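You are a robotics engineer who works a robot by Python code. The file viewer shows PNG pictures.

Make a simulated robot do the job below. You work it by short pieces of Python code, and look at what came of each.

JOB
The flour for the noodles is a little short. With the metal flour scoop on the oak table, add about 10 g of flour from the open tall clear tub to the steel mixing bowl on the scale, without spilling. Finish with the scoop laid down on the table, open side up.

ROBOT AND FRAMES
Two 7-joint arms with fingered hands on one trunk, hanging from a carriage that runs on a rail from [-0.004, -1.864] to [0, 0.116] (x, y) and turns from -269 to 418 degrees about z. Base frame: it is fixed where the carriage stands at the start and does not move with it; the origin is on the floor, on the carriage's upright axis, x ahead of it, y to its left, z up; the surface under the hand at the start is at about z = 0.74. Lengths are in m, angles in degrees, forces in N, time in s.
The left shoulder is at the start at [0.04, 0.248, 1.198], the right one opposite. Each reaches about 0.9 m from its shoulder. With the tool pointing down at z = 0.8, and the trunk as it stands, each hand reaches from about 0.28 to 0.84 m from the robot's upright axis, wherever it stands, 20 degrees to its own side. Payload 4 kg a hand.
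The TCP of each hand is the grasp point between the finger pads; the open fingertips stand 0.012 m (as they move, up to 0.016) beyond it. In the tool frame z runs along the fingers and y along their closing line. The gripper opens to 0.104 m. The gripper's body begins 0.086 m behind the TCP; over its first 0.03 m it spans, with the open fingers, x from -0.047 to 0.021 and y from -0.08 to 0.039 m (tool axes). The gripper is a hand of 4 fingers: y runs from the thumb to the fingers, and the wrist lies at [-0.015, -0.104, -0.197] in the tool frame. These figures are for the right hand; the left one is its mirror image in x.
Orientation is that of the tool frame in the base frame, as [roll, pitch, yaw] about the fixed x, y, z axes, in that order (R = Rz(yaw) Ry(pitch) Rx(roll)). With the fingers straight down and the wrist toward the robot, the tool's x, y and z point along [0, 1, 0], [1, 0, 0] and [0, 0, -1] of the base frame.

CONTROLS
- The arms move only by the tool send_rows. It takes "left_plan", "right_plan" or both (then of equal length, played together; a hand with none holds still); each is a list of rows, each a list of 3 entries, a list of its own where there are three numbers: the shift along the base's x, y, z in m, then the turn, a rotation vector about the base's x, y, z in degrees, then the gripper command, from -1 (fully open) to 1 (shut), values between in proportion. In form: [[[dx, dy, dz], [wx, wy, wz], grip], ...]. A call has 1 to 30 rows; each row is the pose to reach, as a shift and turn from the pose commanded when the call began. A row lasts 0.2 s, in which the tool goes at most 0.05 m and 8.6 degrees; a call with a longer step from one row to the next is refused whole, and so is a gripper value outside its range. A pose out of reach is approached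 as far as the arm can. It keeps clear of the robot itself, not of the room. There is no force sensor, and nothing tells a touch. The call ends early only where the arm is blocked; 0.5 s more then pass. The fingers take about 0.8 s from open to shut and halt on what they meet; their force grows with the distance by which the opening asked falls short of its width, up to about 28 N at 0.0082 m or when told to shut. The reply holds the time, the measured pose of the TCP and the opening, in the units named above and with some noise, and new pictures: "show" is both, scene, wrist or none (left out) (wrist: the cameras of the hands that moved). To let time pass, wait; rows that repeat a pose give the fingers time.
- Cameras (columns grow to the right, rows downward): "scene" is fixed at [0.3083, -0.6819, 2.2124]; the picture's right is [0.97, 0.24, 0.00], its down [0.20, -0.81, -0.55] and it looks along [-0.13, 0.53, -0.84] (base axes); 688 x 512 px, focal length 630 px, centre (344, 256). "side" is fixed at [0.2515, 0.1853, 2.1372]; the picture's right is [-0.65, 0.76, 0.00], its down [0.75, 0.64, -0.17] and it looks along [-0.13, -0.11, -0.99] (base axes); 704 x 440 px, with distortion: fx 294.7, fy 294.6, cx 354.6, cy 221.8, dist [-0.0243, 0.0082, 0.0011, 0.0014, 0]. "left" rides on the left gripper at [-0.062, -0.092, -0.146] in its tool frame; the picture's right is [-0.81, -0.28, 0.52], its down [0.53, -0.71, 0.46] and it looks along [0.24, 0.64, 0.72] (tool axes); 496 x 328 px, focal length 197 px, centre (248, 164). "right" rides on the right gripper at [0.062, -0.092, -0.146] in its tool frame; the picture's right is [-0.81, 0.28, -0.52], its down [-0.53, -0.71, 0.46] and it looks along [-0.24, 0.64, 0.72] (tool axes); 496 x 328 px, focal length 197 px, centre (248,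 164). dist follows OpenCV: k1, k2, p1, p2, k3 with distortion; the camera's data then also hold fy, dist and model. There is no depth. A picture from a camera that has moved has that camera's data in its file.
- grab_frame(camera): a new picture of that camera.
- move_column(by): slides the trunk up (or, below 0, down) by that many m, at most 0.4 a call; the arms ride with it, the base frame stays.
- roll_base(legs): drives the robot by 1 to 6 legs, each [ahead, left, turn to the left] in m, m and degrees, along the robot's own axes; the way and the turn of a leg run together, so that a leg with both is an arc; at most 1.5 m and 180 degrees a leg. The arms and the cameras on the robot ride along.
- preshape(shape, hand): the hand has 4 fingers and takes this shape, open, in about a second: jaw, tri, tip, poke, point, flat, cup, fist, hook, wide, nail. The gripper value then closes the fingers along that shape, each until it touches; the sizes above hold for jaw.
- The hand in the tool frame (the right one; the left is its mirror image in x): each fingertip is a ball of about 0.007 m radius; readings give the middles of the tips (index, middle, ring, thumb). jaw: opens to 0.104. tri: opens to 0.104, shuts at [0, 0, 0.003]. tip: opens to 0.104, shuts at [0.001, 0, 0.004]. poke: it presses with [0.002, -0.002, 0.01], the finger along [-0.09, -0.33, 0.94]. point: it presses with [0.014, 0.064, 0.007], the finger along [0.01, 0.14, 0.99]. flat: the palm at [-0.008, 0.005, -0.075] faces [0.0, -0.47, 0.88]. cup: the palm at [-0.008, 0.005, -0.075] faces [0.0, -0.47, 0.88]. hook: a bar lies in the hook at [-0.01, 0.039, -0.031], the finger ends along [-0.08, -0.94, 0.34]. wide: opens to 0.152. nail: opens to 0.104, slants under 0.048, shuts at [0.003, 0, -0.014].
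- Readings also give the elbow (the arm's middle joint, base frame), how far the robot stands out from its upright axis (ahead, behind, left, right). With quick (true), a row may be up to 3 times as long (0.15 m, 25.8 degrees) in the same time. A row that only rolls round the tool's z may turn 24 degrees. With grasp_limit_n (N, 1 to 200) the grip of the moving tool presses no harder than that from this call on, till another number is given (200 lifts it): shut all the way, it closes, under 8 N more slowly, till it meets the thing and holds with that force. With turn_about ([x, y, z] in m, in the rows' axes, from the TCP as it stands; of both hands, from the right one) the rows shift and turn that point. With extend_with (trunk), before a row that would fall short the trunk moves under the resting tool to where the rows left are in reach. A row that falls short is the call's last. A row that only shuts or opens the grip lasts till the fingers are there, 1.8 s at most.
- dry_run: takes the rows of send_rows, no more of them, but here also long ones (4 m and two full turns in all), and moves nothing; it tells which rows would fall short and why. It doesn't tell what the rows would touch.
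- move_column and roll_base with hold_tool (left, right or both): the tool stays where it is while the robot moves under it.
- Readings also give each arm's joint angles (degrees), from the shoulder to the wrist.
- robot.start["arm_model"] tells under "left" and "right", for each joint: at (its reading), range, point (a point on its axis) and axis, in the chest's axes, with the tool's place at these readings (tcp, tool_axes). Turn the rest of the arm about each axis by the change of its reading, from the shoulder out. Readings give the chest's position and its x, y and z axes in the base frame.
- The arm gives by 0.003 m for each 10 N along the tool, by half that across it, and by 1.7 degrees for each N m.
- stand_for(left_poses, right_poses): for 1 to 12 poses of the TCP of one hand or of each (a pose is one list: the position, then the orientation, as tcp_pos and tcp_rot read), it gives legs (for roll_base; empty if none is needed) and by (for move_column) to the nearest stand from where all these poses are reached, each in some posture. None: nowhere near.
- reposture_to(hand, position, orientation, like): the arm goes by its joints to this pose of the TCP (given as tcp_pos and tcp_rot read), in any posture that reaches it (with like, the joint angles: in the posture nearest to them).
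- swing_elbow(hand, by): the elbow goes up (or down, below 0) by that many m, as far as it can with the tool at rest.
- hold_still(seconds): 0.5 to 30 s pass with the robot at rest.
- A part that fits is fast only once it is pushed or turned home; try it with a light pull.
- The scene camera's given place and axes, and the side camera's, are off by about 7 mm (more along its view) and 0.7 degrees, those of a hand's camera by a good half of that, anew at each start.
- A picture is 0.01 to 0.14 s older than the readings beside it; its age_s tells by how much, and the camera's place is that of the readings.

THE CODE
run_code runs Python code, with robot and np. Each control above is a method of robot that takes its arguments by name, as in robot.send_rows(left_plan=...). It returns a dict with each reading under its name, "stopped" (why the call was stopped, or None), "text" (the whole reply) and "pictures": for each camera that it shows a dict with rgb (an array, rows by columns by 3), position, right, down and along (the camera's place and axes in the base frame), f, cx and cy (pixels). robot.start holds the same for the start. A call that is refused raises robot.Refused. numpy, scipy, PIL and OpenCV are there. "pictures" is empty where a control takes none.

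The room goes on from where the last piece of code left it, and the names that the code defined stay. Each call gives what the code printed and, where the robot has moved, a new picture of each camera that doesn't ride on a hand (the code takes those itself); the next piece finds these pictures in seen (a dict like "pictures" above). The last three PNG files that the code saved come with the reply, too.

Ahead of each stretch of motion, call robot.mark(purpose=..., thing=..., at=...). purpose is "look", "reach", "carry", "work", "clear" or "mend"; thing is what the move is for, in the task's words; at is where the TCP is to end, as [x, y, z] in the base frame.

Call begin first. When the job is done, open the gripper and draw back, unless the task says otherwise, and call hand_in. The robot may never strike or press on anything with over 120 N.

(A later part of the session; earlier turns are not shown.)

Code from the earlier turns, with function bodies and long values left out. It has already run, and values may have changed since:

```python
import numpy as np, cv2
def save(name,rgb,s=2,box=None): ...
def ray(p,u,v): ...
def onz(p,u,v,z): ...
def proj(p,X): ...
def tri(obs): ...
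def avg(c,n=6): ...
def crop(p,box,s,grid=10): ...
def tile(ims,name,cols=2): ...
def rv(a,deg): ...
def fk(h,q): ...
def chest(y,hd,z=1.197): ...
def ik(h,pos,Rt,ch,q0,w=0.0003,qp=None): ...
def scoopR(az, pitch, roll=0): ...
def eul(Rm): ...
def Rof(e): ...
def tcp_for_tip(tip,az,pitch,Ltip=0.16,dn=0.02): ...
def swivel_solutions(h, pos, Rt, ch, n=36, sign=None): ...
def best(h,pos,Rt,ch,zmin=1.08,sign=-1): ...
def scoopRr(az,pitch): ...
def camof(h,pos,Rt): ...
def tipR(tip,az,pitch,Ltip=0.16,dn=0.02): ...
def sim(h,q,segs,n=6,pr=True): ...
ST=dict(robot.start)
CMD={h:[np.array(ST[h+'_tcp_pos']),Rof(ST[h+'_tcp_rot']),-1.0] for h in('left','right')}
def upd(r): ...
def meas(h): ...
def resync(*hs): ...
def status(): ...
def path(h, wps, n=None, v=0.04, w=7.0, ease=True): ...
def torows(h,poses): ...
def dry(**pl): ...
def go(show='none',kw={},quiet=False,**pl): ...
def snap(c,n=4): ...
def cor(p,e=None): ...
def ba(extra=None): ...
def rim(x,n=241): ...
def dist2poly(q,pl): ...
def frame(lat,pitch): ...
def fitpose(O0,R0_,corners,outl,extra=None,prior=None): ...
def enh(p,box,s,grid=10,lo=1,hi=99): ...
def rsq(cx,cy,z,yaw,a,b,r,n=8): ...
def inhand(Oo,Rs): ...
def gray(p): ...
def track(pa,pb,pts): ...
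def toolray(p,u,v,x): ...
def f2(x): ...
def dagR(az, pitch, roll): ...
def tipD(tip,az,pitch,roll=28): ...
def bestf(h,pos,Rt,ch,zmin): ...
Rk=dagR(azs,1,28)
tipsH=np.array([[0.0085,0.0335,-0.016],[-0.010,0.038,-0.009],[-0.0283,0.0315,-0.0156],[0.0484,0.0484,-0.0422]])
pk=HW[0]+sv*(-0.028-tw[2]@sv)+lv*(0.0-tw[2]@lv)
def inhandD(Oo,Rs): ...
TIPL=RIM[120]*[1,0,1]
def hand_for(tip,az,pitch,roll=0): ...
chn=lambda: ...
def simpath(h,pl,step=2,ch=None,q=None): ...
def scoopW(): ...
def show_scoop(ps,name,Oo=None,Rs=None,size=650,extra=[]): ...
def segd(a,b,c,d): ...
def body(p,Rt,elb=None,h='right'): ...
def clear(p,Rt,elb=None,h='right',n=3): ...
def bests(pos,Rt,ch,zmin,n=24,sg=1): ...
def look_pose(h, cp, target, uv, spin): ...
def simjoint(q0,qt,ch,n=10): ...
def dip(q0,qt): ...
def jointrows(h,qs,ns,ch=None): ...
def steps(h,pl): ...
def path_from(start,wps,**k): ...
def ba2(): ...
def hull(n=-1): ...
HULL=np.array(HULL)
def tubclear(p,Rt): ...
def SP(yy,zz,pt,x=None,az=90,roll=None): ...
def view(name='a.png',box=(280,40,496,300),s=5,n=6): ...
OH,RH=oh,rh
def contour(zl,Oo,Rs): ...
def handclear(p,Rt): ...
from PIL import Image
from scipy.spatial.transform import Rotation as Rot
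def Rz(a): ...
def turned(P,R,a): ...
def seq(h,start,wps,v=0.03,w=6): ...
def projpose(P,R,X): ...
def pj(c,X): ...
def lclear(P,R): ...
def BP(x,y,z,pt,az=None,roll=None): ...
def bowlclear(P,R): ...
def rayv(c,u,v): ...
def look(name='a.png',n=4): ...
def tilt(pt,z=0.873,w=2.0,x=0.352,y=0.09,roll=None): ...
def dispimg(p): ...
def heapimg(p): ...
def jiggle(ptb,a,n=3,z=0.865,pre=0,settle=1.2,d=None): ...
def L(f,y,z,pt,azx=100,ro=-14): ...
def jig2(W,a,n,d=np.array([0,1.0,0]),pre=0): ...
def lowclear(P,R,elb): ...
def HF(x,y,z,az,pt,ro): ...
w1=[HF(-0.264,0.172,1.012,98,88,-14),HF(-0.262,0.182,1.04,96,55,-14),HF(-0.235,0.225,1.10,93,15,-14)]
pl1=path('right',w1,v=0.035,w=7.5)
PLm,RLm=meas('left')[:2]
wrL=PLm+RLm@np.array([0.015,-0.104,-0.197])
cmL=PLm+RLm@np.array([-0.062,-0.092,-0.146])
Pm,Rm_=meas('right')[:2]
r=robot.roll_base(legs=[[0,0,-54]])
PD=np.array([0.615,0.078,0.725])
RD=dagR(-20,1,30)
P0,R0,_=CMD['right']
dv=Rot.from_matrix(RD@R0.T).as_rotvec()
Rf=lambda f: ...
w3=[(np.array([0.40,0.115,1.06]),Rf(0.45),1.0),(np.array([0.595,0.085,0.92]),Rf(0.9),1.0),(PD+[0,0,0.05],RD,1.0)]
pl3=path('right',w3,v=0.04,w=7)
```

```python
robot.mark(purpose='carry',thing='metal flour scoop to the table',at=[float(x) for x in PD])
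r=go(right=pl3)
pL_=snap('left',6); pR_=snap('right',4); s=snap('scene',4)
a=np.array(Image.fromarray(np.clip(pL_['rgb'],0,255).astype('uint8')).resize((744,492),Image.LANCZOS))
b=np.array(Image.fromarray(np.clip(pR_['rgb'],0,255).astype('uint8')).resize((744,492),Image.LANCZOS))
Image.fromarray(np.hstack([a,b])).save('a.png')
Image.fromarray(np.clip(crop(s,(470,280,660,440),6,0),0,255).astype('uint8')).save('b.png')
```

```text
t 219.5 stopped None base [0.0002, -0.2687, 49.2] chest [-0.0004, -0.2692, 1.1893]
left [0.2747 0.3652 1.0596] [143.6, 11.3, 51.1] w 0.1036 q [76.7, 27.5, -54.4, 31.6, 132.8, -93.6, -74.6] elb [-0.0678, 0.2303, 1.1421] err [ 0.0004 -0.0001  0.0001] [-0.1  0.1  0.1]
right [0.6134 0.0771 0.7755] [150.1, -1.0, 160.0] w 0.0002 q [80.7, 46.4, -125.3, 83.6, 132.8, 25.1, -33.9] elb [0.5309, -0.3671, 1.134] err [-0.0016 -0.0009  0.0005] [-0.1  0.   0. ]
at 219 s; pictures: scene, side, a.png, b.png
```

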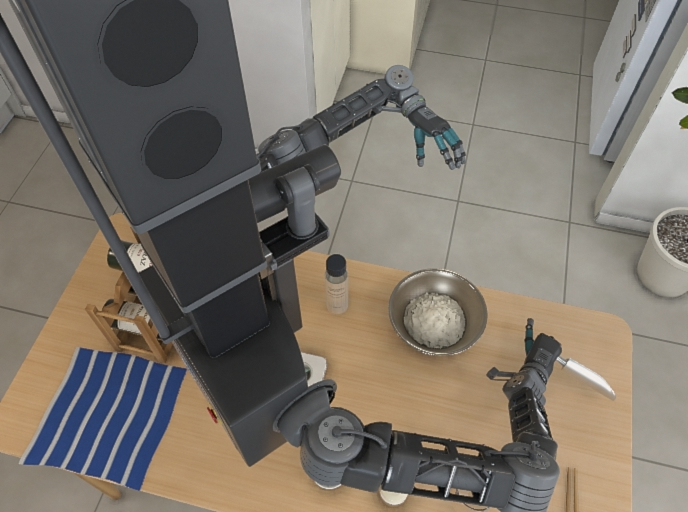

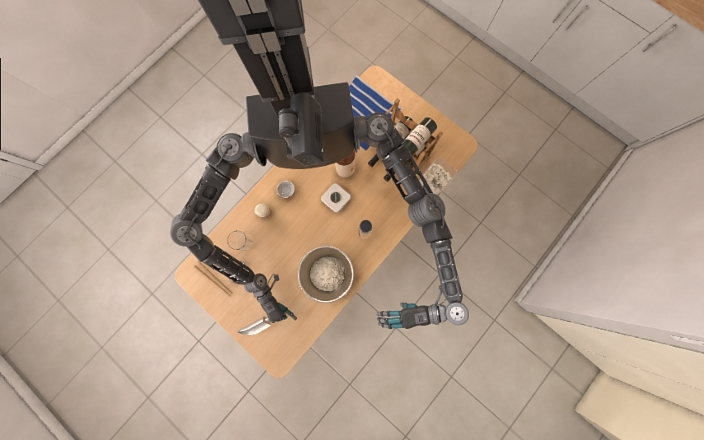

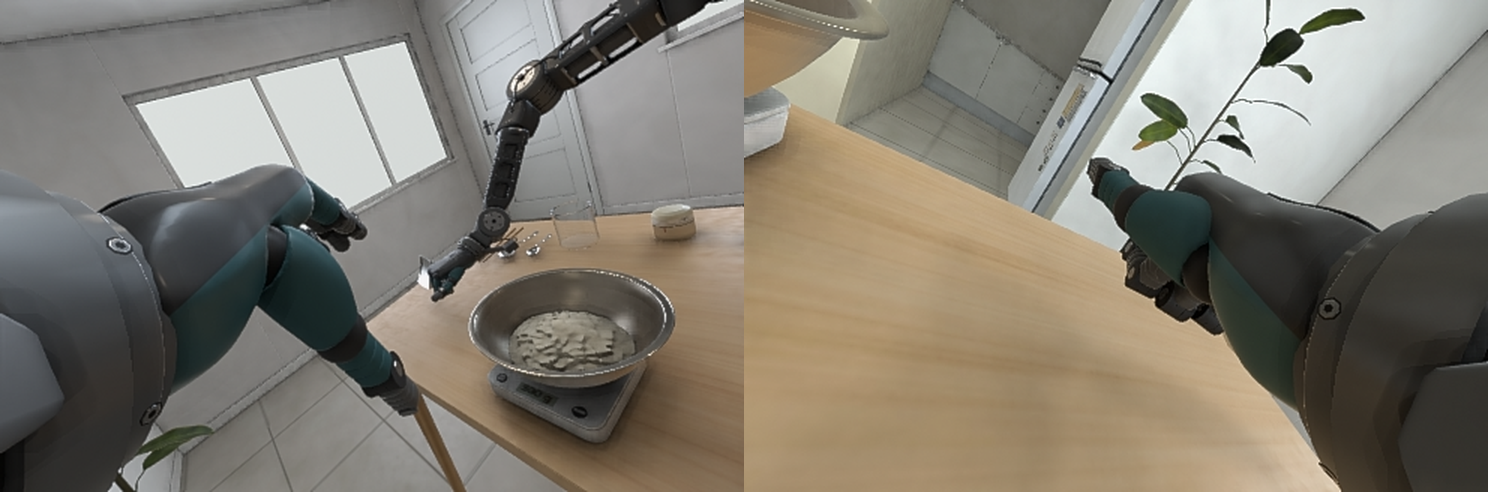

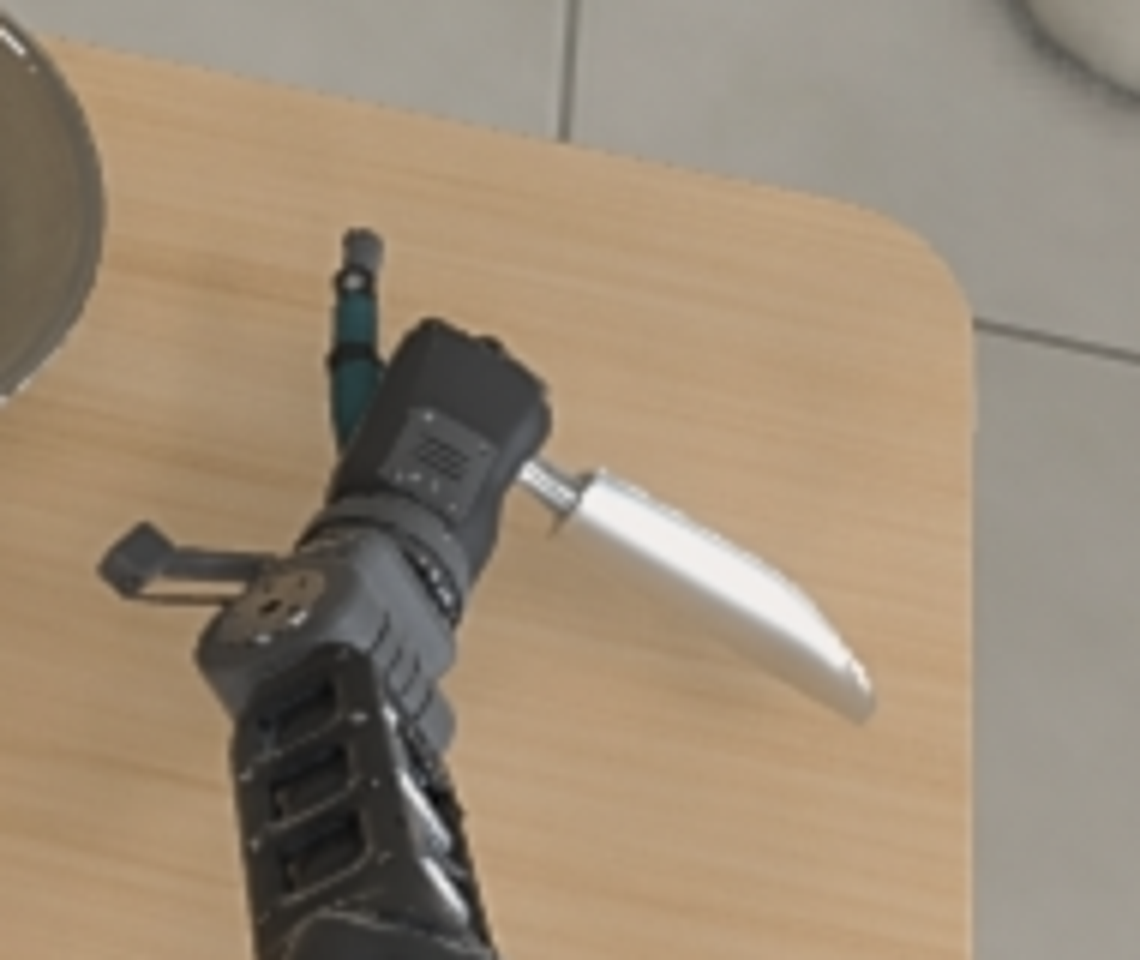

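```python
RD=dagR(-20,0,29); PD=np.array([0.615,0.078,0.7225])
Hh=PD+(OH+HULL@RH.T)@RD.T; print('hull zmin',Hh[:,2].min(), 'origin',PD+RD@OH,'hook tips z',(PD+np.array(tipsH)@RD.T)[:,2], 'pick-up hook tips z',(pk+np.array(tipsH)@Rk.T)[:,2])
pl=path('right',[(PD,RD,1.0)],n=6)
robot.mark(purpose='carry',thing='metal flour scoop onto the table',at=[float(x) for x in PD])
r=go(right=pl)
def peek():
    pL_=snap('left',6); pR_=snap('right',4); s=snap('scene',4); d=snap('side',4)
    a=np.clip(crop(pL_,(255,150,345,230),7,0),0,255).astype('uint8')
    b=np.clip(crop(s,(505,310,645,434),4.5 if False else 5,0),0,255).astype('uint8')
    c=np.clip(crop(d,(225,285,305,355),8,0),0,255).astype('uint8')
    H=max(x.shape[0] for x in (a,b,c))
    Image.fromarray(np.hstack([np.pad(x,((0,H-x.shape[0]),(0,0),(0,0))) for x in (a,b,c)])).save('a.png')
    Image.fromarray(np.clip(pR_['rgb'],0,255).astype('uint8')).resize((992,656),Image.LANCZOS).save('b.png')
peek()
```

```text
hull zmin 0.7400019816947718 origin [0.6721 0.0373 0.781 ] hook tips z [0.7527 0.7488 0.7514 0.7829] pick-up hook tips z [0.7514 0.747  0.7495 0.7822]
t 221.0 stopped None base [0.0002, -0.2687, 49.2] chest [-0.0005, -0.2692, 1.1893]
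left [0.2745 0.3652 1.0595] [143.6, 11.3, 51.1] w 0.1036 q [76.7, 27.5, -54.4, 31.6, 132.8, -93.6, -74.6] elb [-0.0678, 0.2303, 1.1421] err [ 0.0002 -0.0001  0.    ] [-0.1  0.1  0.1]
right [0.6149 0.0786 0.7227] [150.8, -0.2, 160.0] w 0.0002 q [72.5, 41.9, -122.3, 74.5, 124.7, 25.6, -27.5] elb [0.5234, -0.3467, 1.0969] err [-0.0001  0.0006  0.0002] [ 0.3  0.1 -0. ]
at 221 s; pictures: scene, side, a.png, b.png
```

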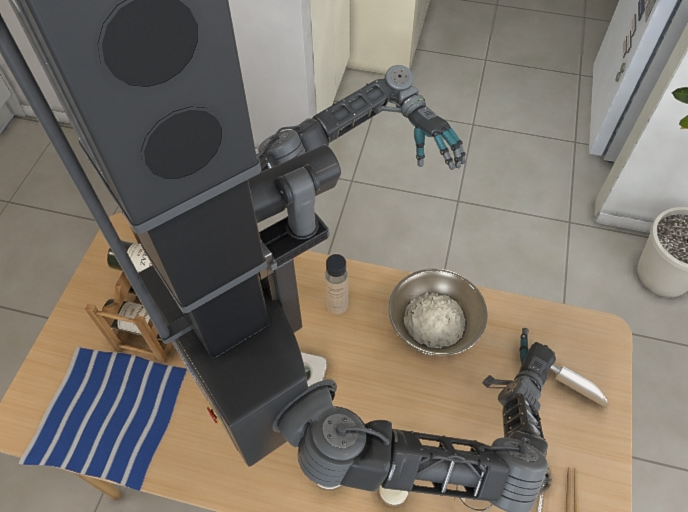

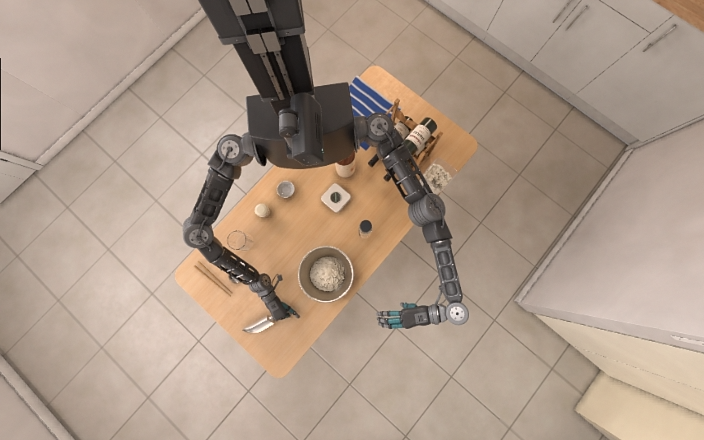

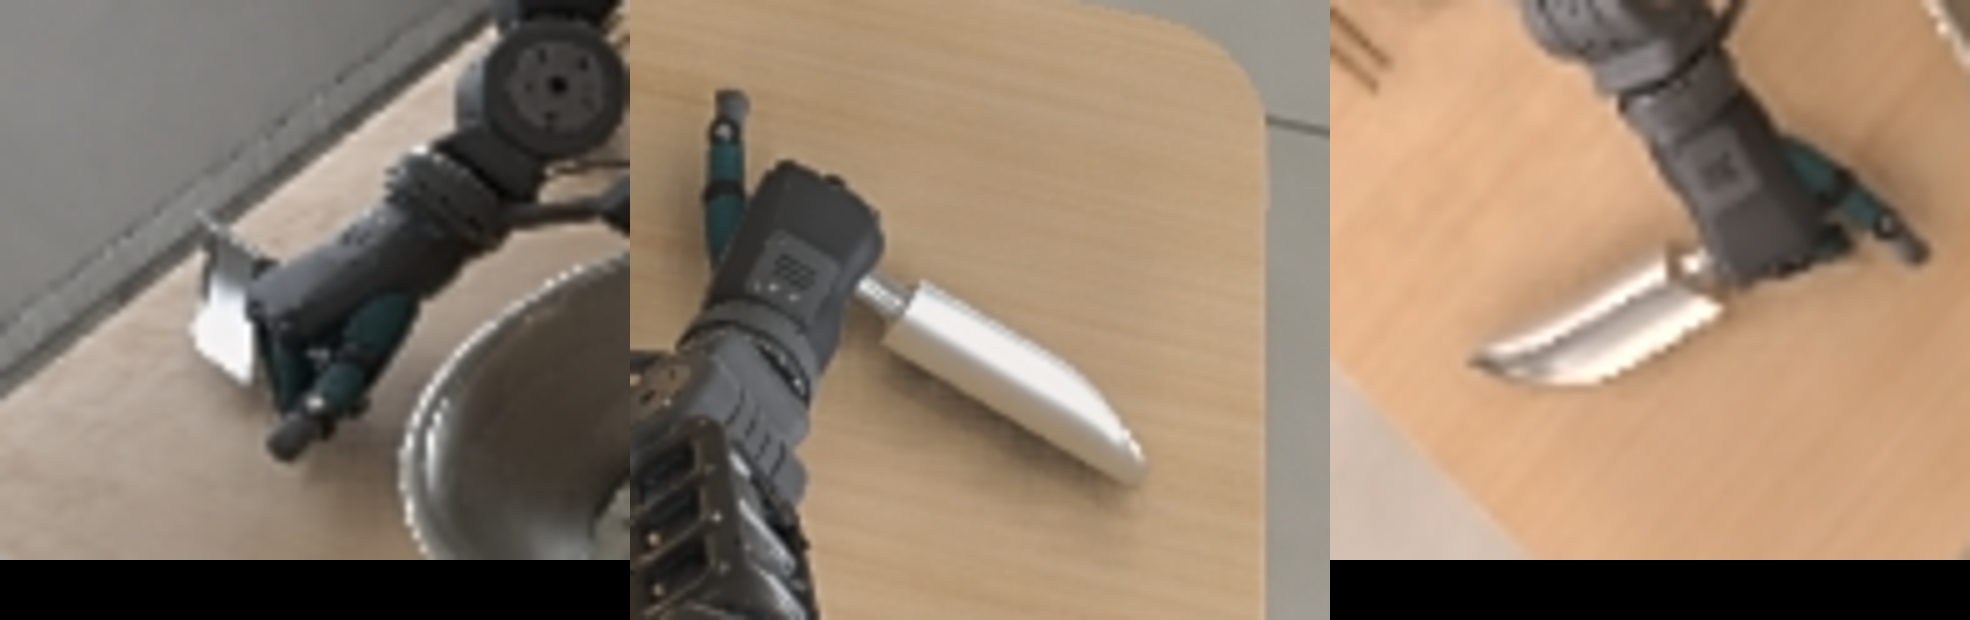

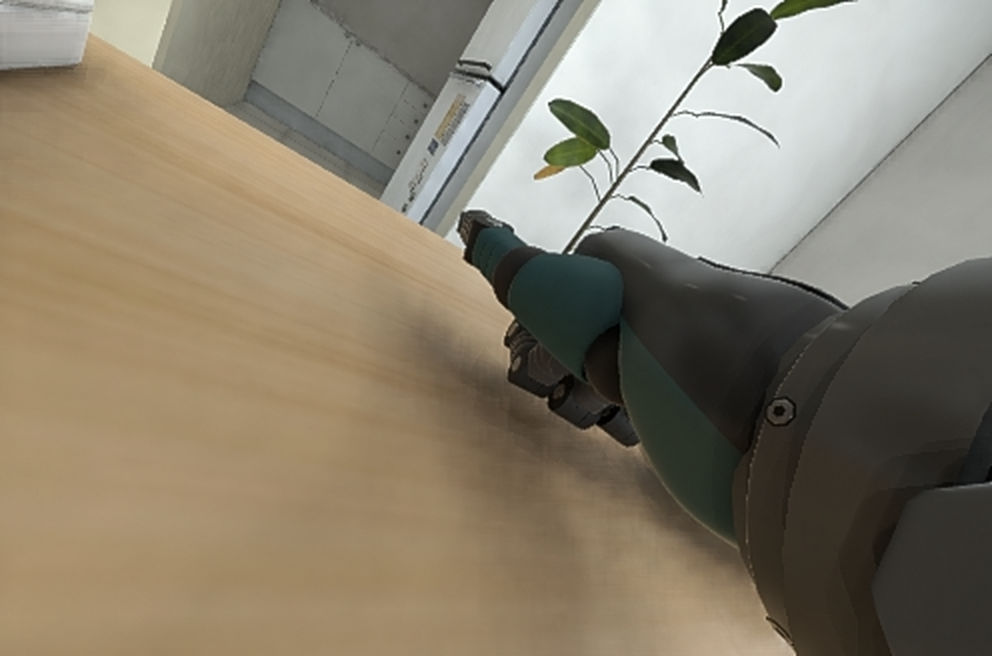

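```python
pl=[(PD,RD,float(g)) for g in np.linspace(0.8,-1,10)]+[(PD,RD,-1.0)]
robot.mark(purpose='clear',thing='metal flour scoop',at=[float(x) for x in PD])
r=go(right=pl); print(ST['right_fingertips']); peek()
```

```text
t 224.0 stopped None base [0.0002, -0.2687, 49.2] chest [-0.0004, -0.2692, 1.1893]
left [0.2747 0.3652 1.0595] [143.6, 11.3, 51.1] w 0.1036 q [76.7, 27.5, -54.4, 31.6, 132.8, -93.6, -74.6] elb [-0.0678, 0.2303, 1.1421] err [ 0.0004 -0.0001  0.    ] [-0.1  0.1  0.1]
right [0.6152 0.0785 0.7232] [150.9, 0.0, 160.0] w 0.0399 q [72.7, 41.9, -122.5, 74.6, 125.1, 25.7, -27.9] elb [0.5234, -0.3467, 1.0969] err [0.0002 0.0005 0.0007] [ 0.1 -0.  -0. ]
[[0.0083, 0.0332, -0.0166], [-0.0099, 0.0379, -0.011], [-0.0275, 0.031, -0.0152], [0.0489, 0.0491, -0.0419]]
at 224 s; pictures: scene, side, a.png, b.png
```

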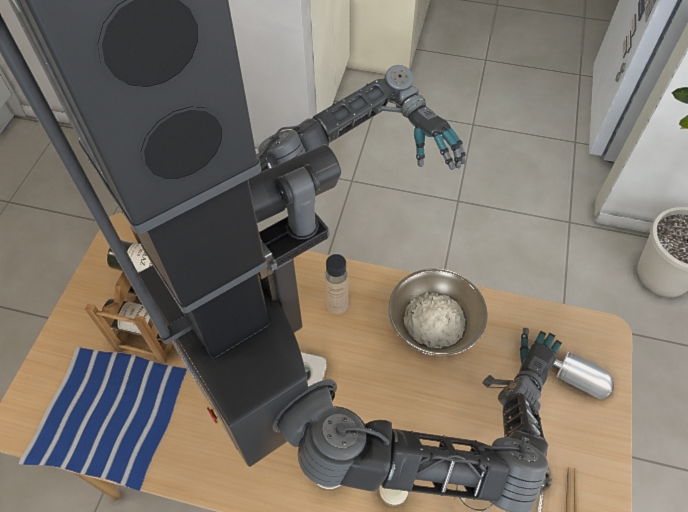

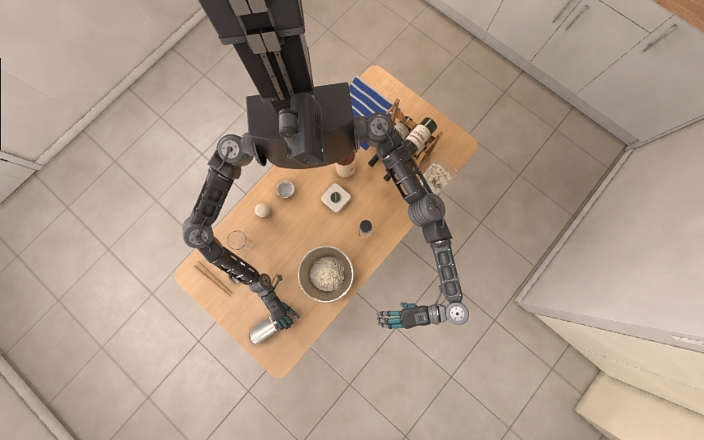

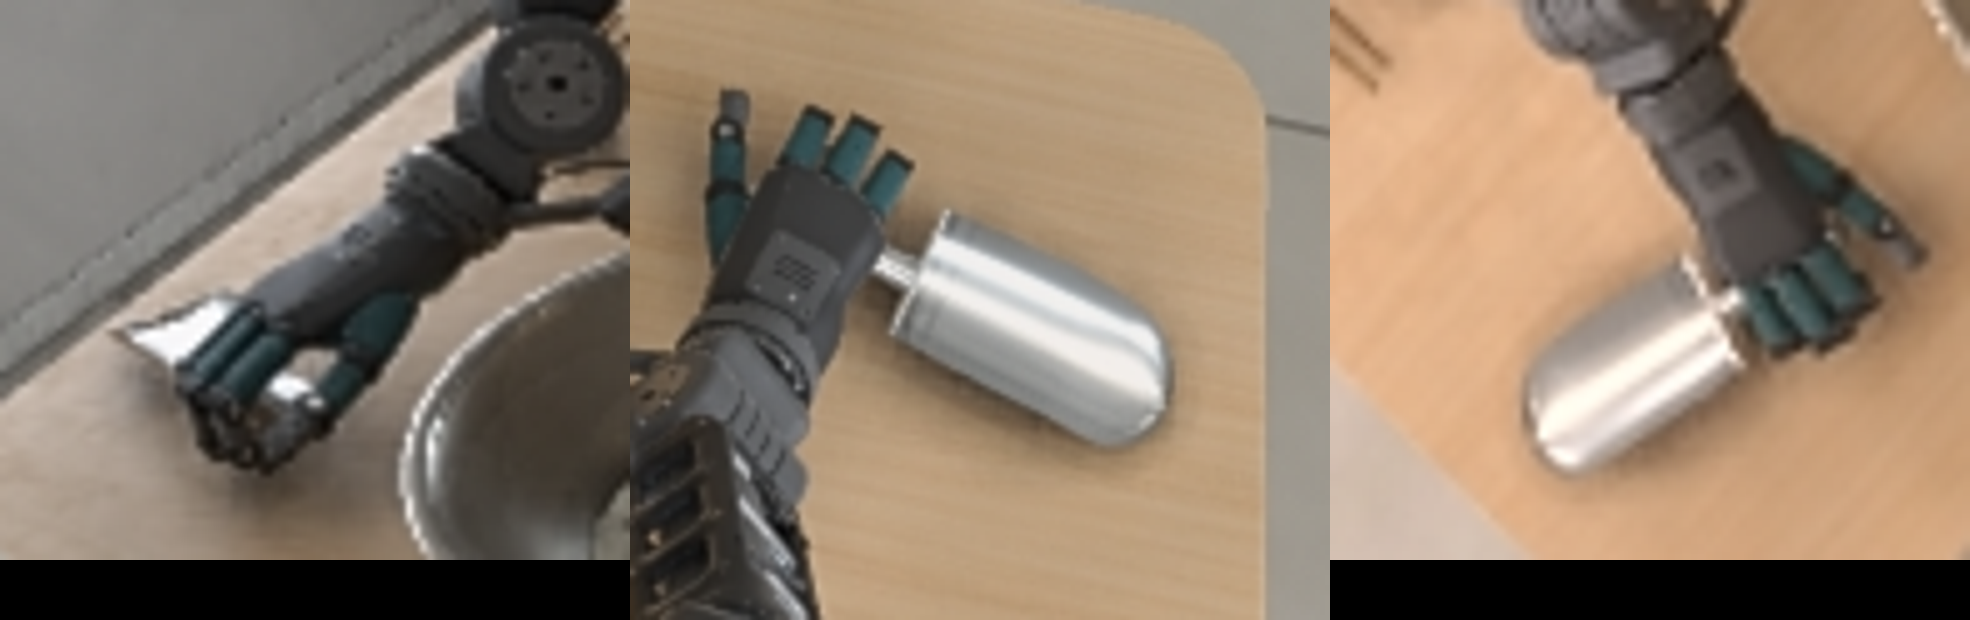

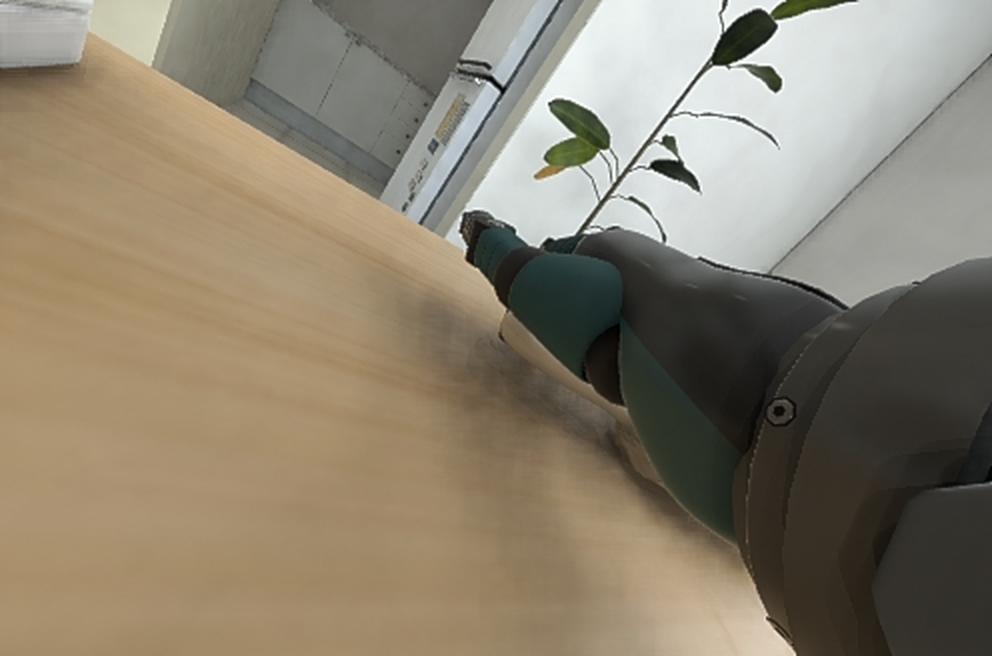

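```python
sc=cor(snap('scene',6)); sd_=cor(snap('side',6))
def onplane(c,u,v,z):
    d=rayv(c,u,v); t=(z-c['position'][2])/d[2]; return c['position']+t*d
# back rim corners and handle root, read from the zoomed scene picture
cs={'backL':(505+(946-630)/5,310+210/5),'backR':(505+(892-630)/5,310+333/5),'handle':(505+(878-630)/5,310+262/5)}
svD=np.array([np.cos(np.radians(-20)),np.sin(np.radians(-20)),0]); lvD=np.array([-svD[1],svD[0],0])
for k_,(u_,v_) in cs.items():
    X=onplane(sc,u_-0.5,v_-0.5,0.776 if k_!='handle' else 0.772); print(k_,X.round(4),'along',round((X-PD)@svD,4),'lat',round((X-PD)@lvD,4))
T=(np.array(ST['right_fingertips'])@RD.T); print('tips along',T@svD,'lat',T@lvD,'z',T[:,2]+PD[2])
```

```text
backL [0.683  0.0851 0.776 ] along 0.0614 lat 0.0299
backR [0.661  0.0126 0.776 ] along 0.0656 lat -0.0458
handle [0.6529 0.0507 0.772 ] along 0.0449 lat -0.0127
tips along [-0.0083  0.0099  0.0275 -0.0489] lat [0.021  0.0278 0.0197 0.0226] z [0.7531 0.7505 0.7508 0.783 ]
at 224 s; pictures: none, as the robot has not moved
```

```python
up=np.array([0,0,1.0])
w=[(PD+0.008*lvD-0.003*svD+0.012*up,RD,-1.0),(PD+0.014*lvD-0.005*svD+0.06*up,RD,-1.0),(PD+0.0*lvD-0.015*svD+0.23*up,RD,-1.0)]
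pl=path('right',w,n=11)
print([ (round((x[0]-PD)@lvD,3),round(x[0][2]-PD[2],3)) for x in pl]); dry(right=pl)
print([lowclear(x[0],x[1],None) for x in pl[::3]])
robot.mark(purpose='clear',thing='metal flour scoop',at=[float(x) for x in w[-1][0]])
r=go(right=pl)
r=robot.hold_still(seconds=1.5); upd(r)
peek()
pL_=snap('left',8)
Image.fromarray(np.clip(crop(pL_,(300,160,470,310),8,0),0,255).astype('uint8')).save('c.png')
```

```text
[(np.float64(0.004), np.float64(0.005)), (np.float64(0.01), np.float64(0.021)), (np.float64(0.014), np.float64(0.047)), (np.float64(0.014), np.float64(0.074)), (np.float64(0.014), np.float64(0.1)), (np.float64(0.013), np.float64(0.127)), (np.float64(0.011), np.float64(0.153)), (np.float64(0.008), np.float64(0.18)), (np.float64(0.005), np.float64(0.206)), (np.float64(0.001), np.float64(0.224)), (np.float64(-0.0), np.float64(0.23))]
every row is in reach
right fingertips at the last pose, as now bent (base frame): [[0.6, 0.105, 0.984], [0.619, 0.105, 0.981], [0.634, 0.092, 0.982], [0.562, 0.121, 1.014]]
[(0.045, 'cam', 'bowl'), (0.046, 'cam', 'bowl'), (0.061, 'hand', 'bowl'), (0.094, 'hand', 'bowl')]
t 226.6 stopped None base [0.0002, -0.2687, 49.2] chest [-0.0002, -0.2697, 1.1922]
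left [0.2747 0.3652 1.0598] [143.6, 11.3, 51.1] w 0.1036 q [76.6, 27.5, -54.4, 31.5, 132.8, -93.6, -74.8] elb [-0.0659, 0.2284, 1.1422] err [ 0.0004 -0.0001  0.0003] [-0.1  0.1  0.1]
right [0.5999 0.0837 0.9529] [150.9, 0.0, 160.0] w 0.0399 q [118.0, 47.3, -145.9, 103.2, 164.6, 22.2, -50.1] elb [0.5268, -0.3815, 1.281] err [-0.001   0.0006  0.0004] [ 0.1 -0.  -0. ]
at 228 s; pictures: scene, side, a.png, b.png, c.png
```

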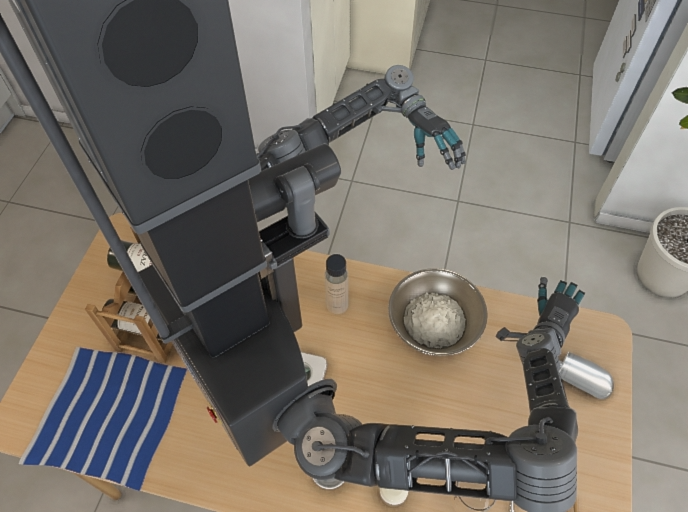

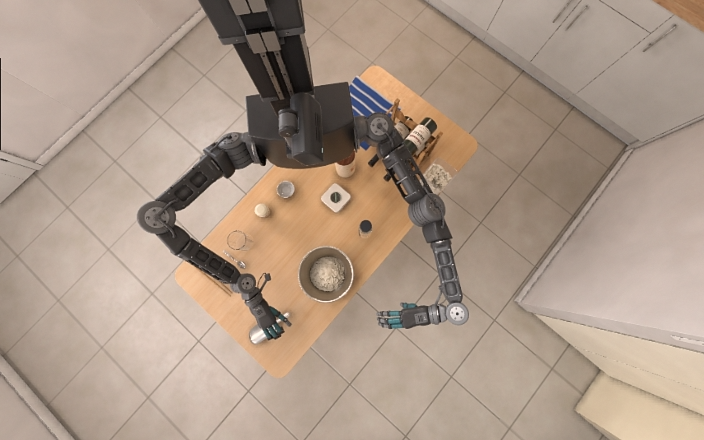

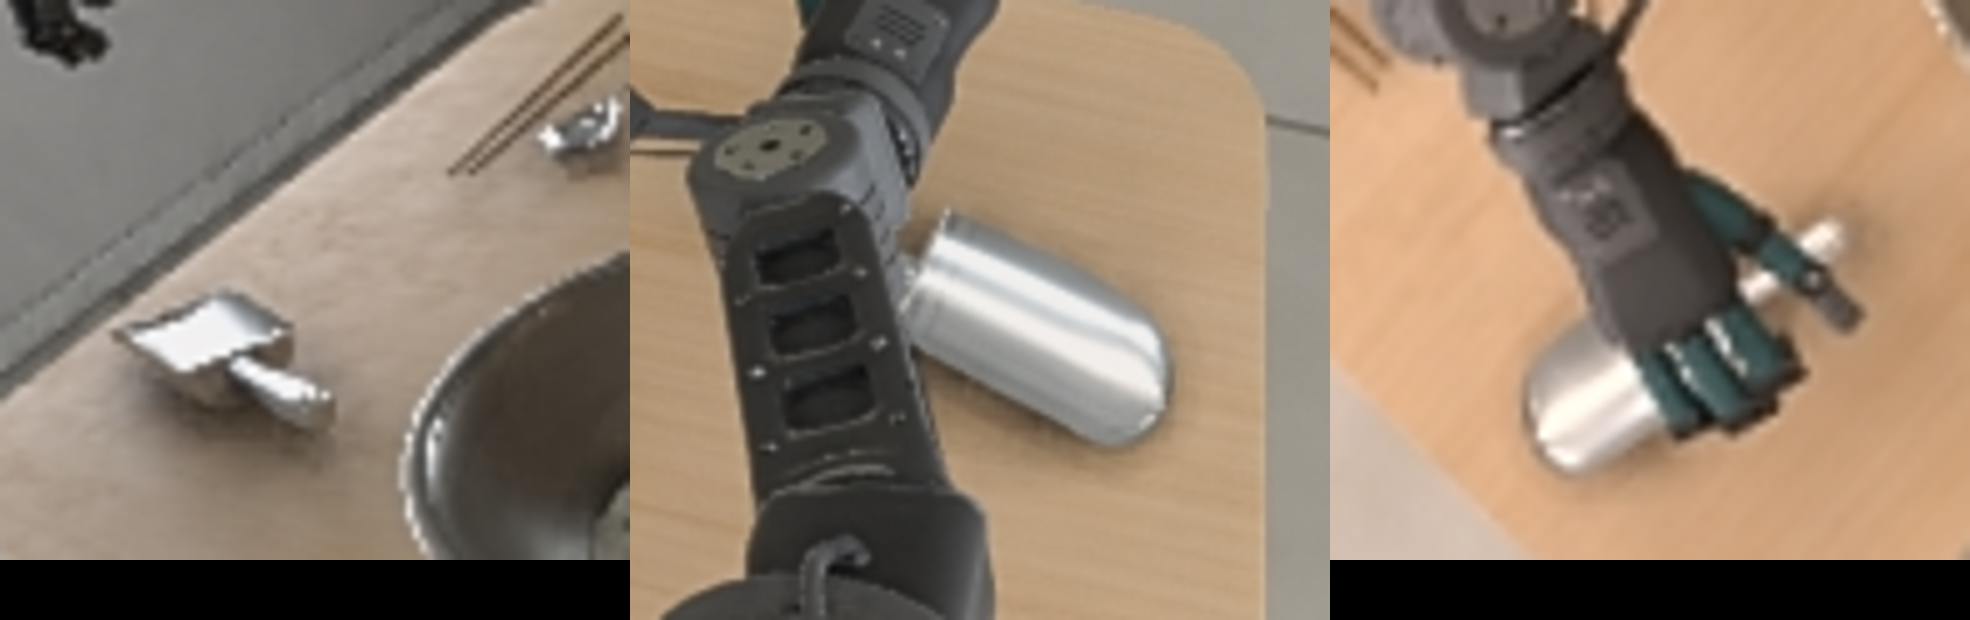

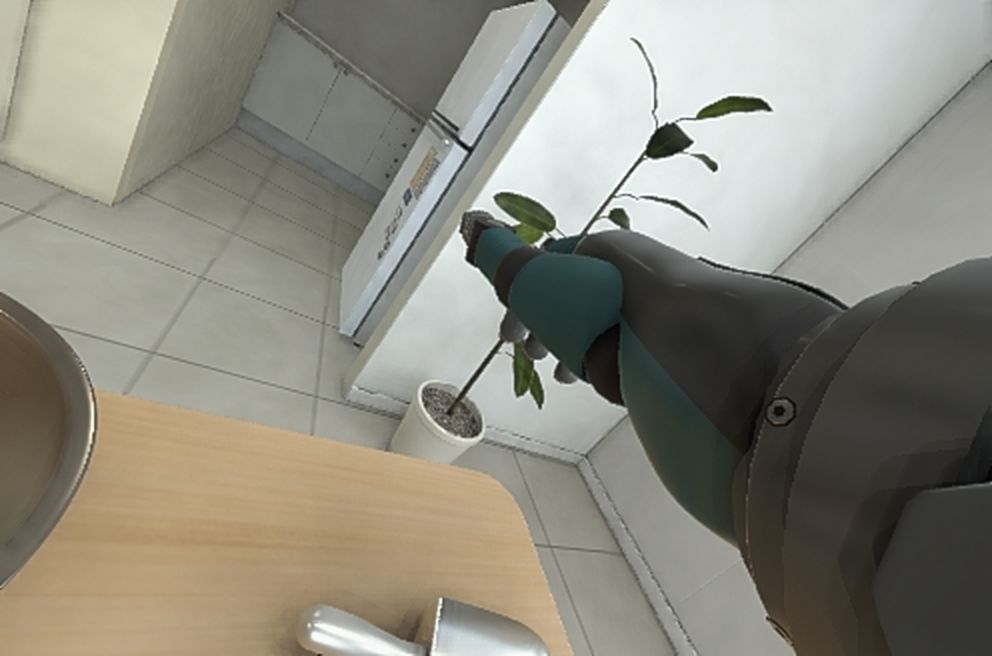

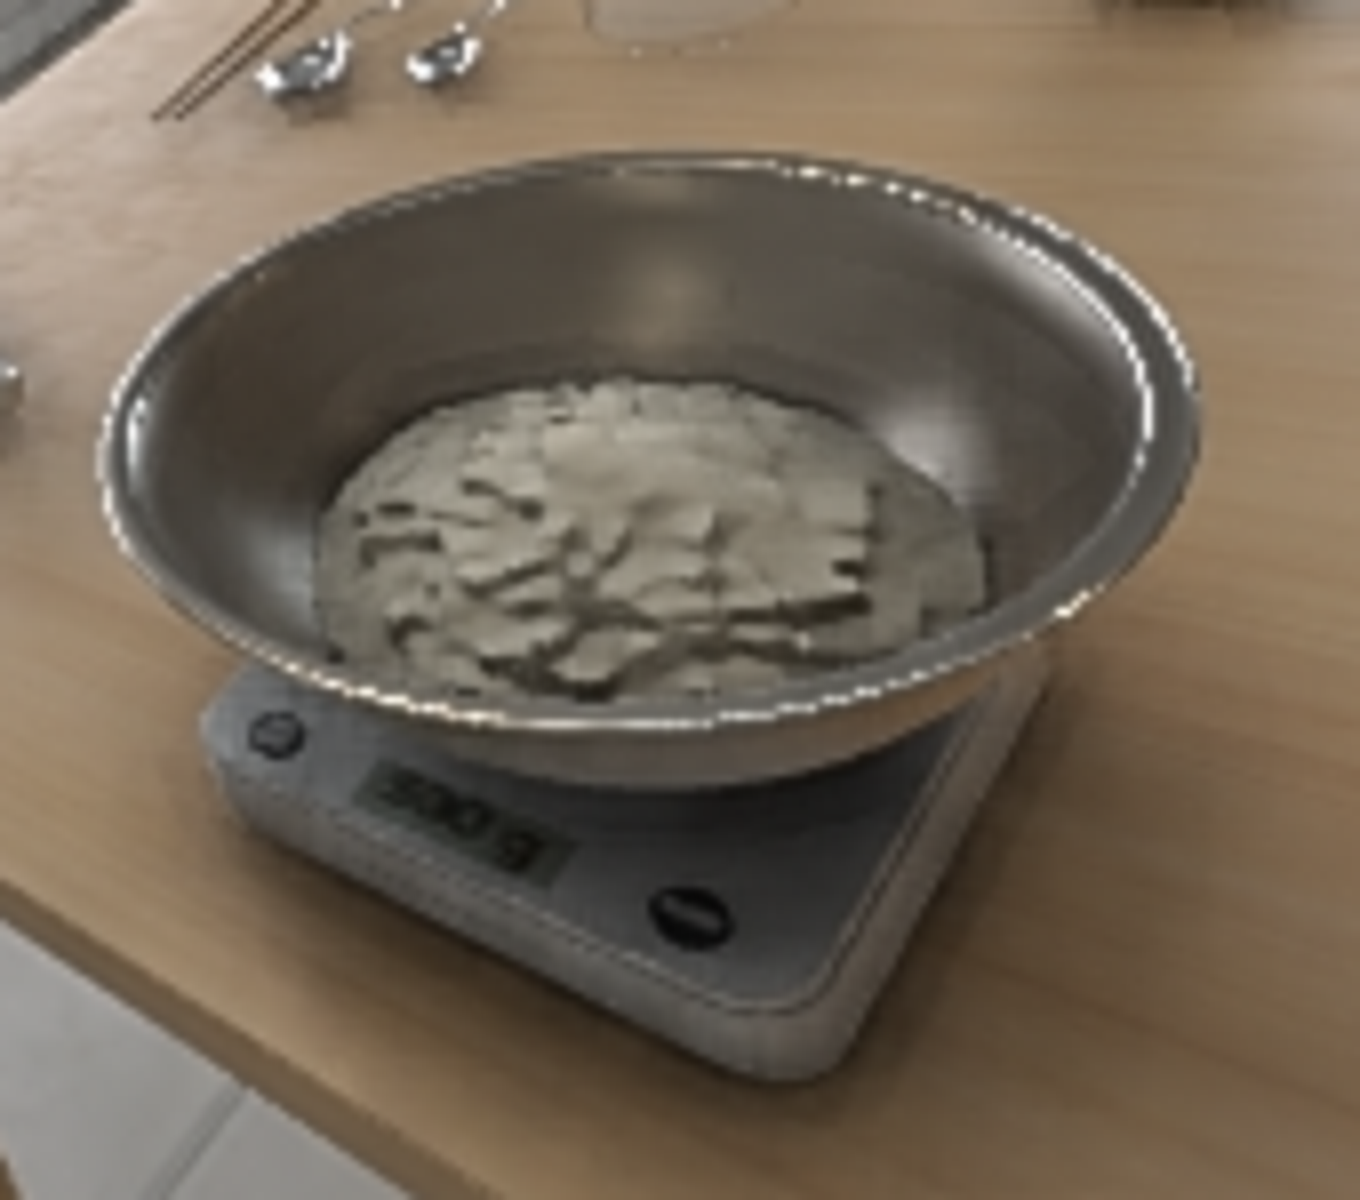

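```python
s0=robot.start['pictures']
d=snap('side',8); s=snap('scene',8)
def z(a,box,k): 
    a=np.clip(np.asarray(a),0,255).astype('uint8')[box[1]:box[3],box[0]:box[2]]
    return np.array(Image.fromarray(a).resize((a.shape[1]*k,a.shape[0]*k),Image.LANCZOS))
Image.fromarray(np.hstack([z(s0['side']['rgb'],(170,60,490,385),3),z(d['rgb'],(170,60,490,385),3)])).save('a.png')
Image.fromarray(np.vstack([z(s0['scene']['rgb'],(0,170,688,512),2),z(s['rgb'],(0,170,688,512),2)])).save('b.png')
```

```text
at 228 s; pictures: a.png, b.png
```

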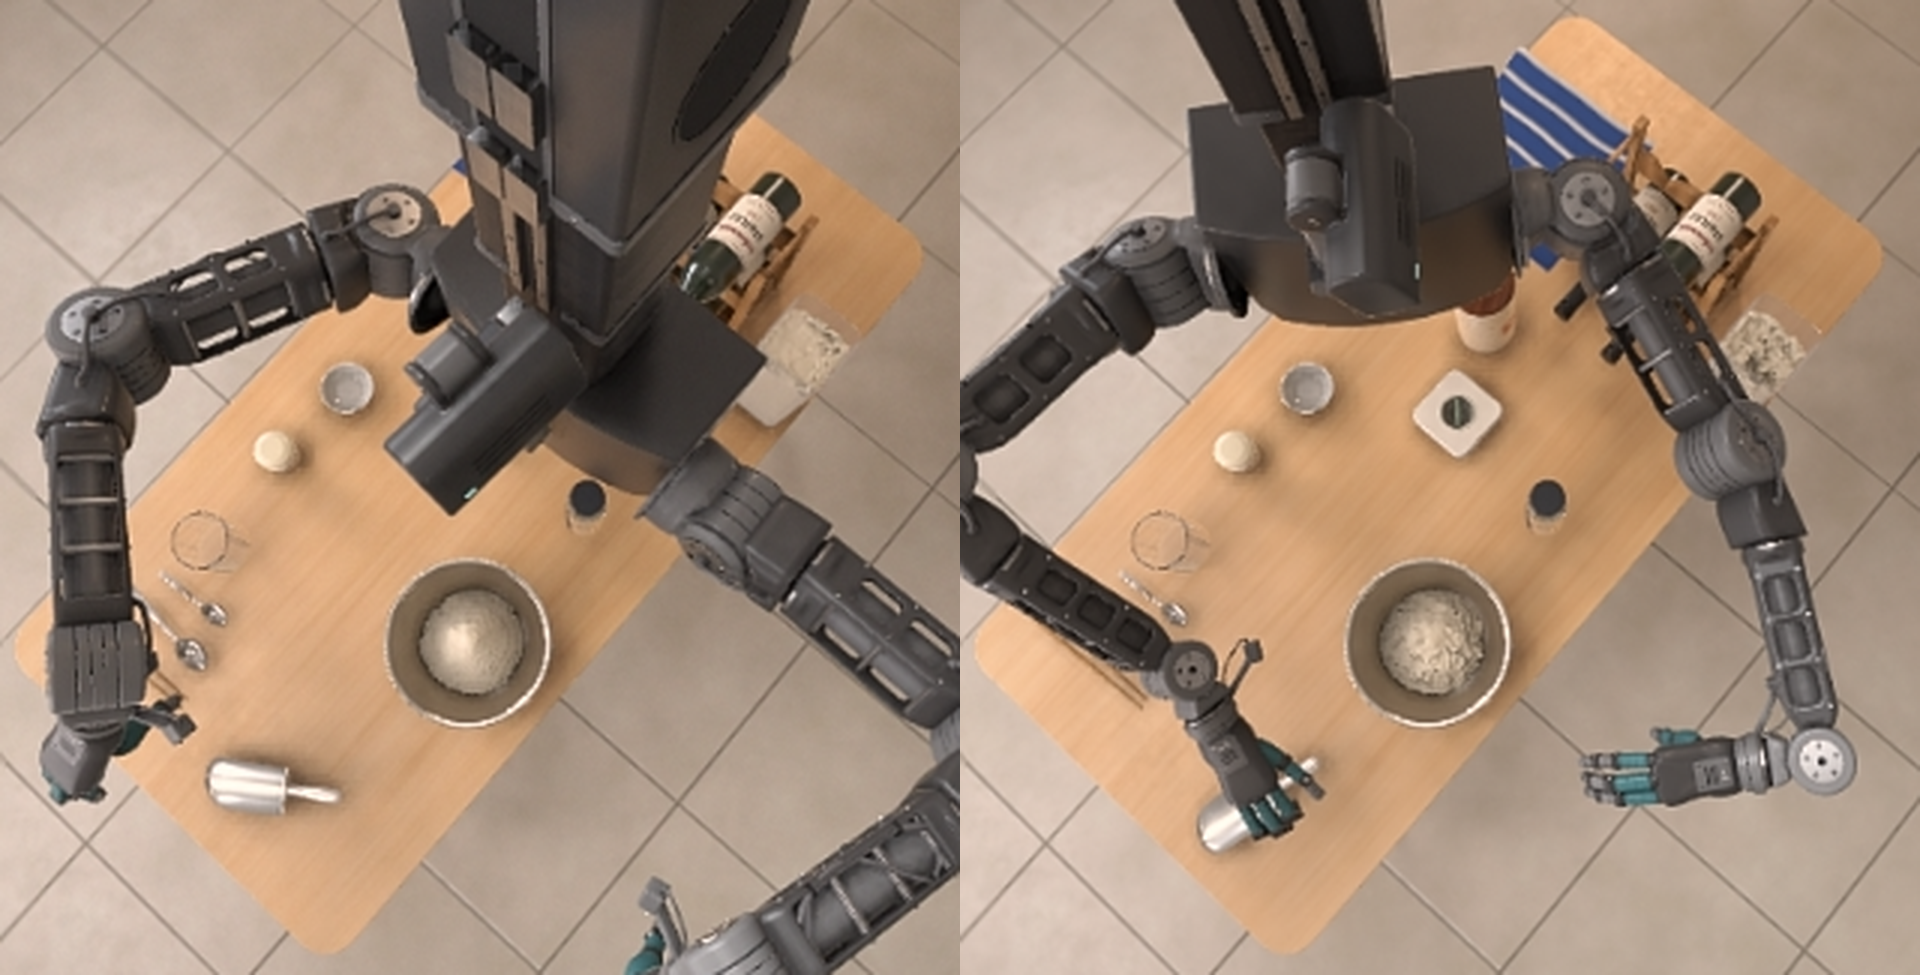

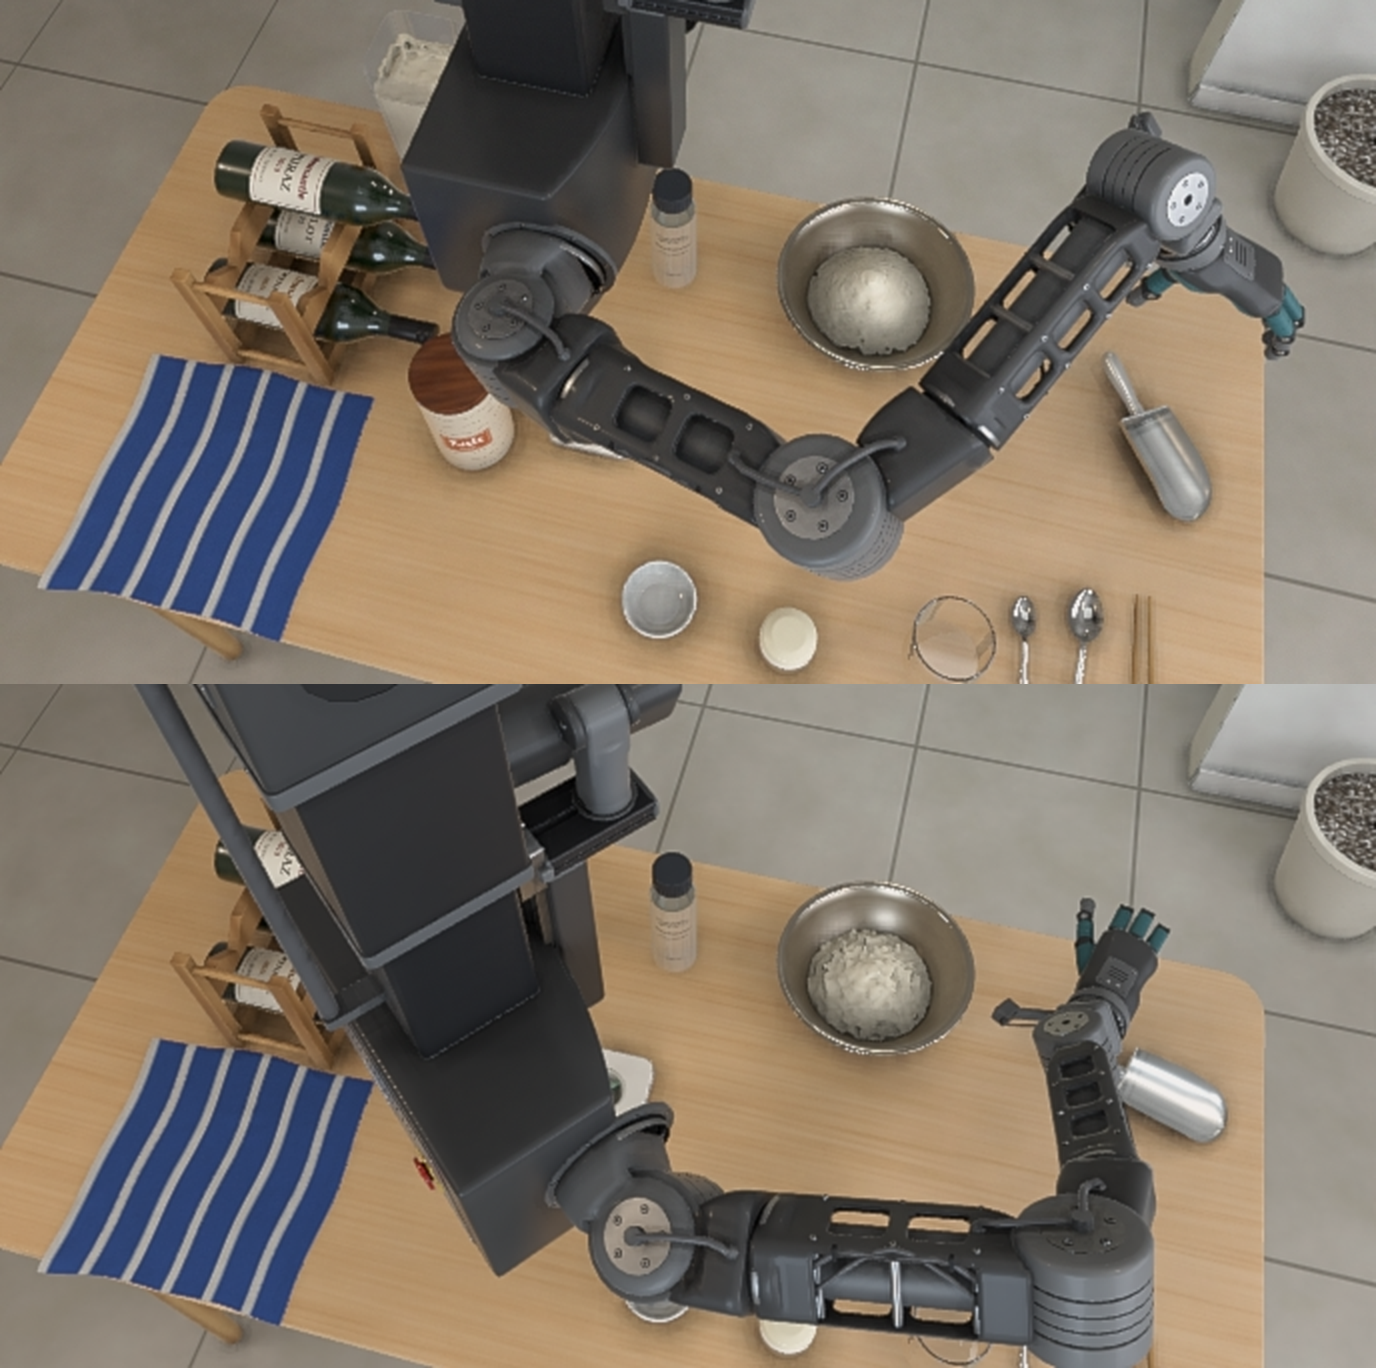

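Request:
hand_in()

```text
Handed in.
```

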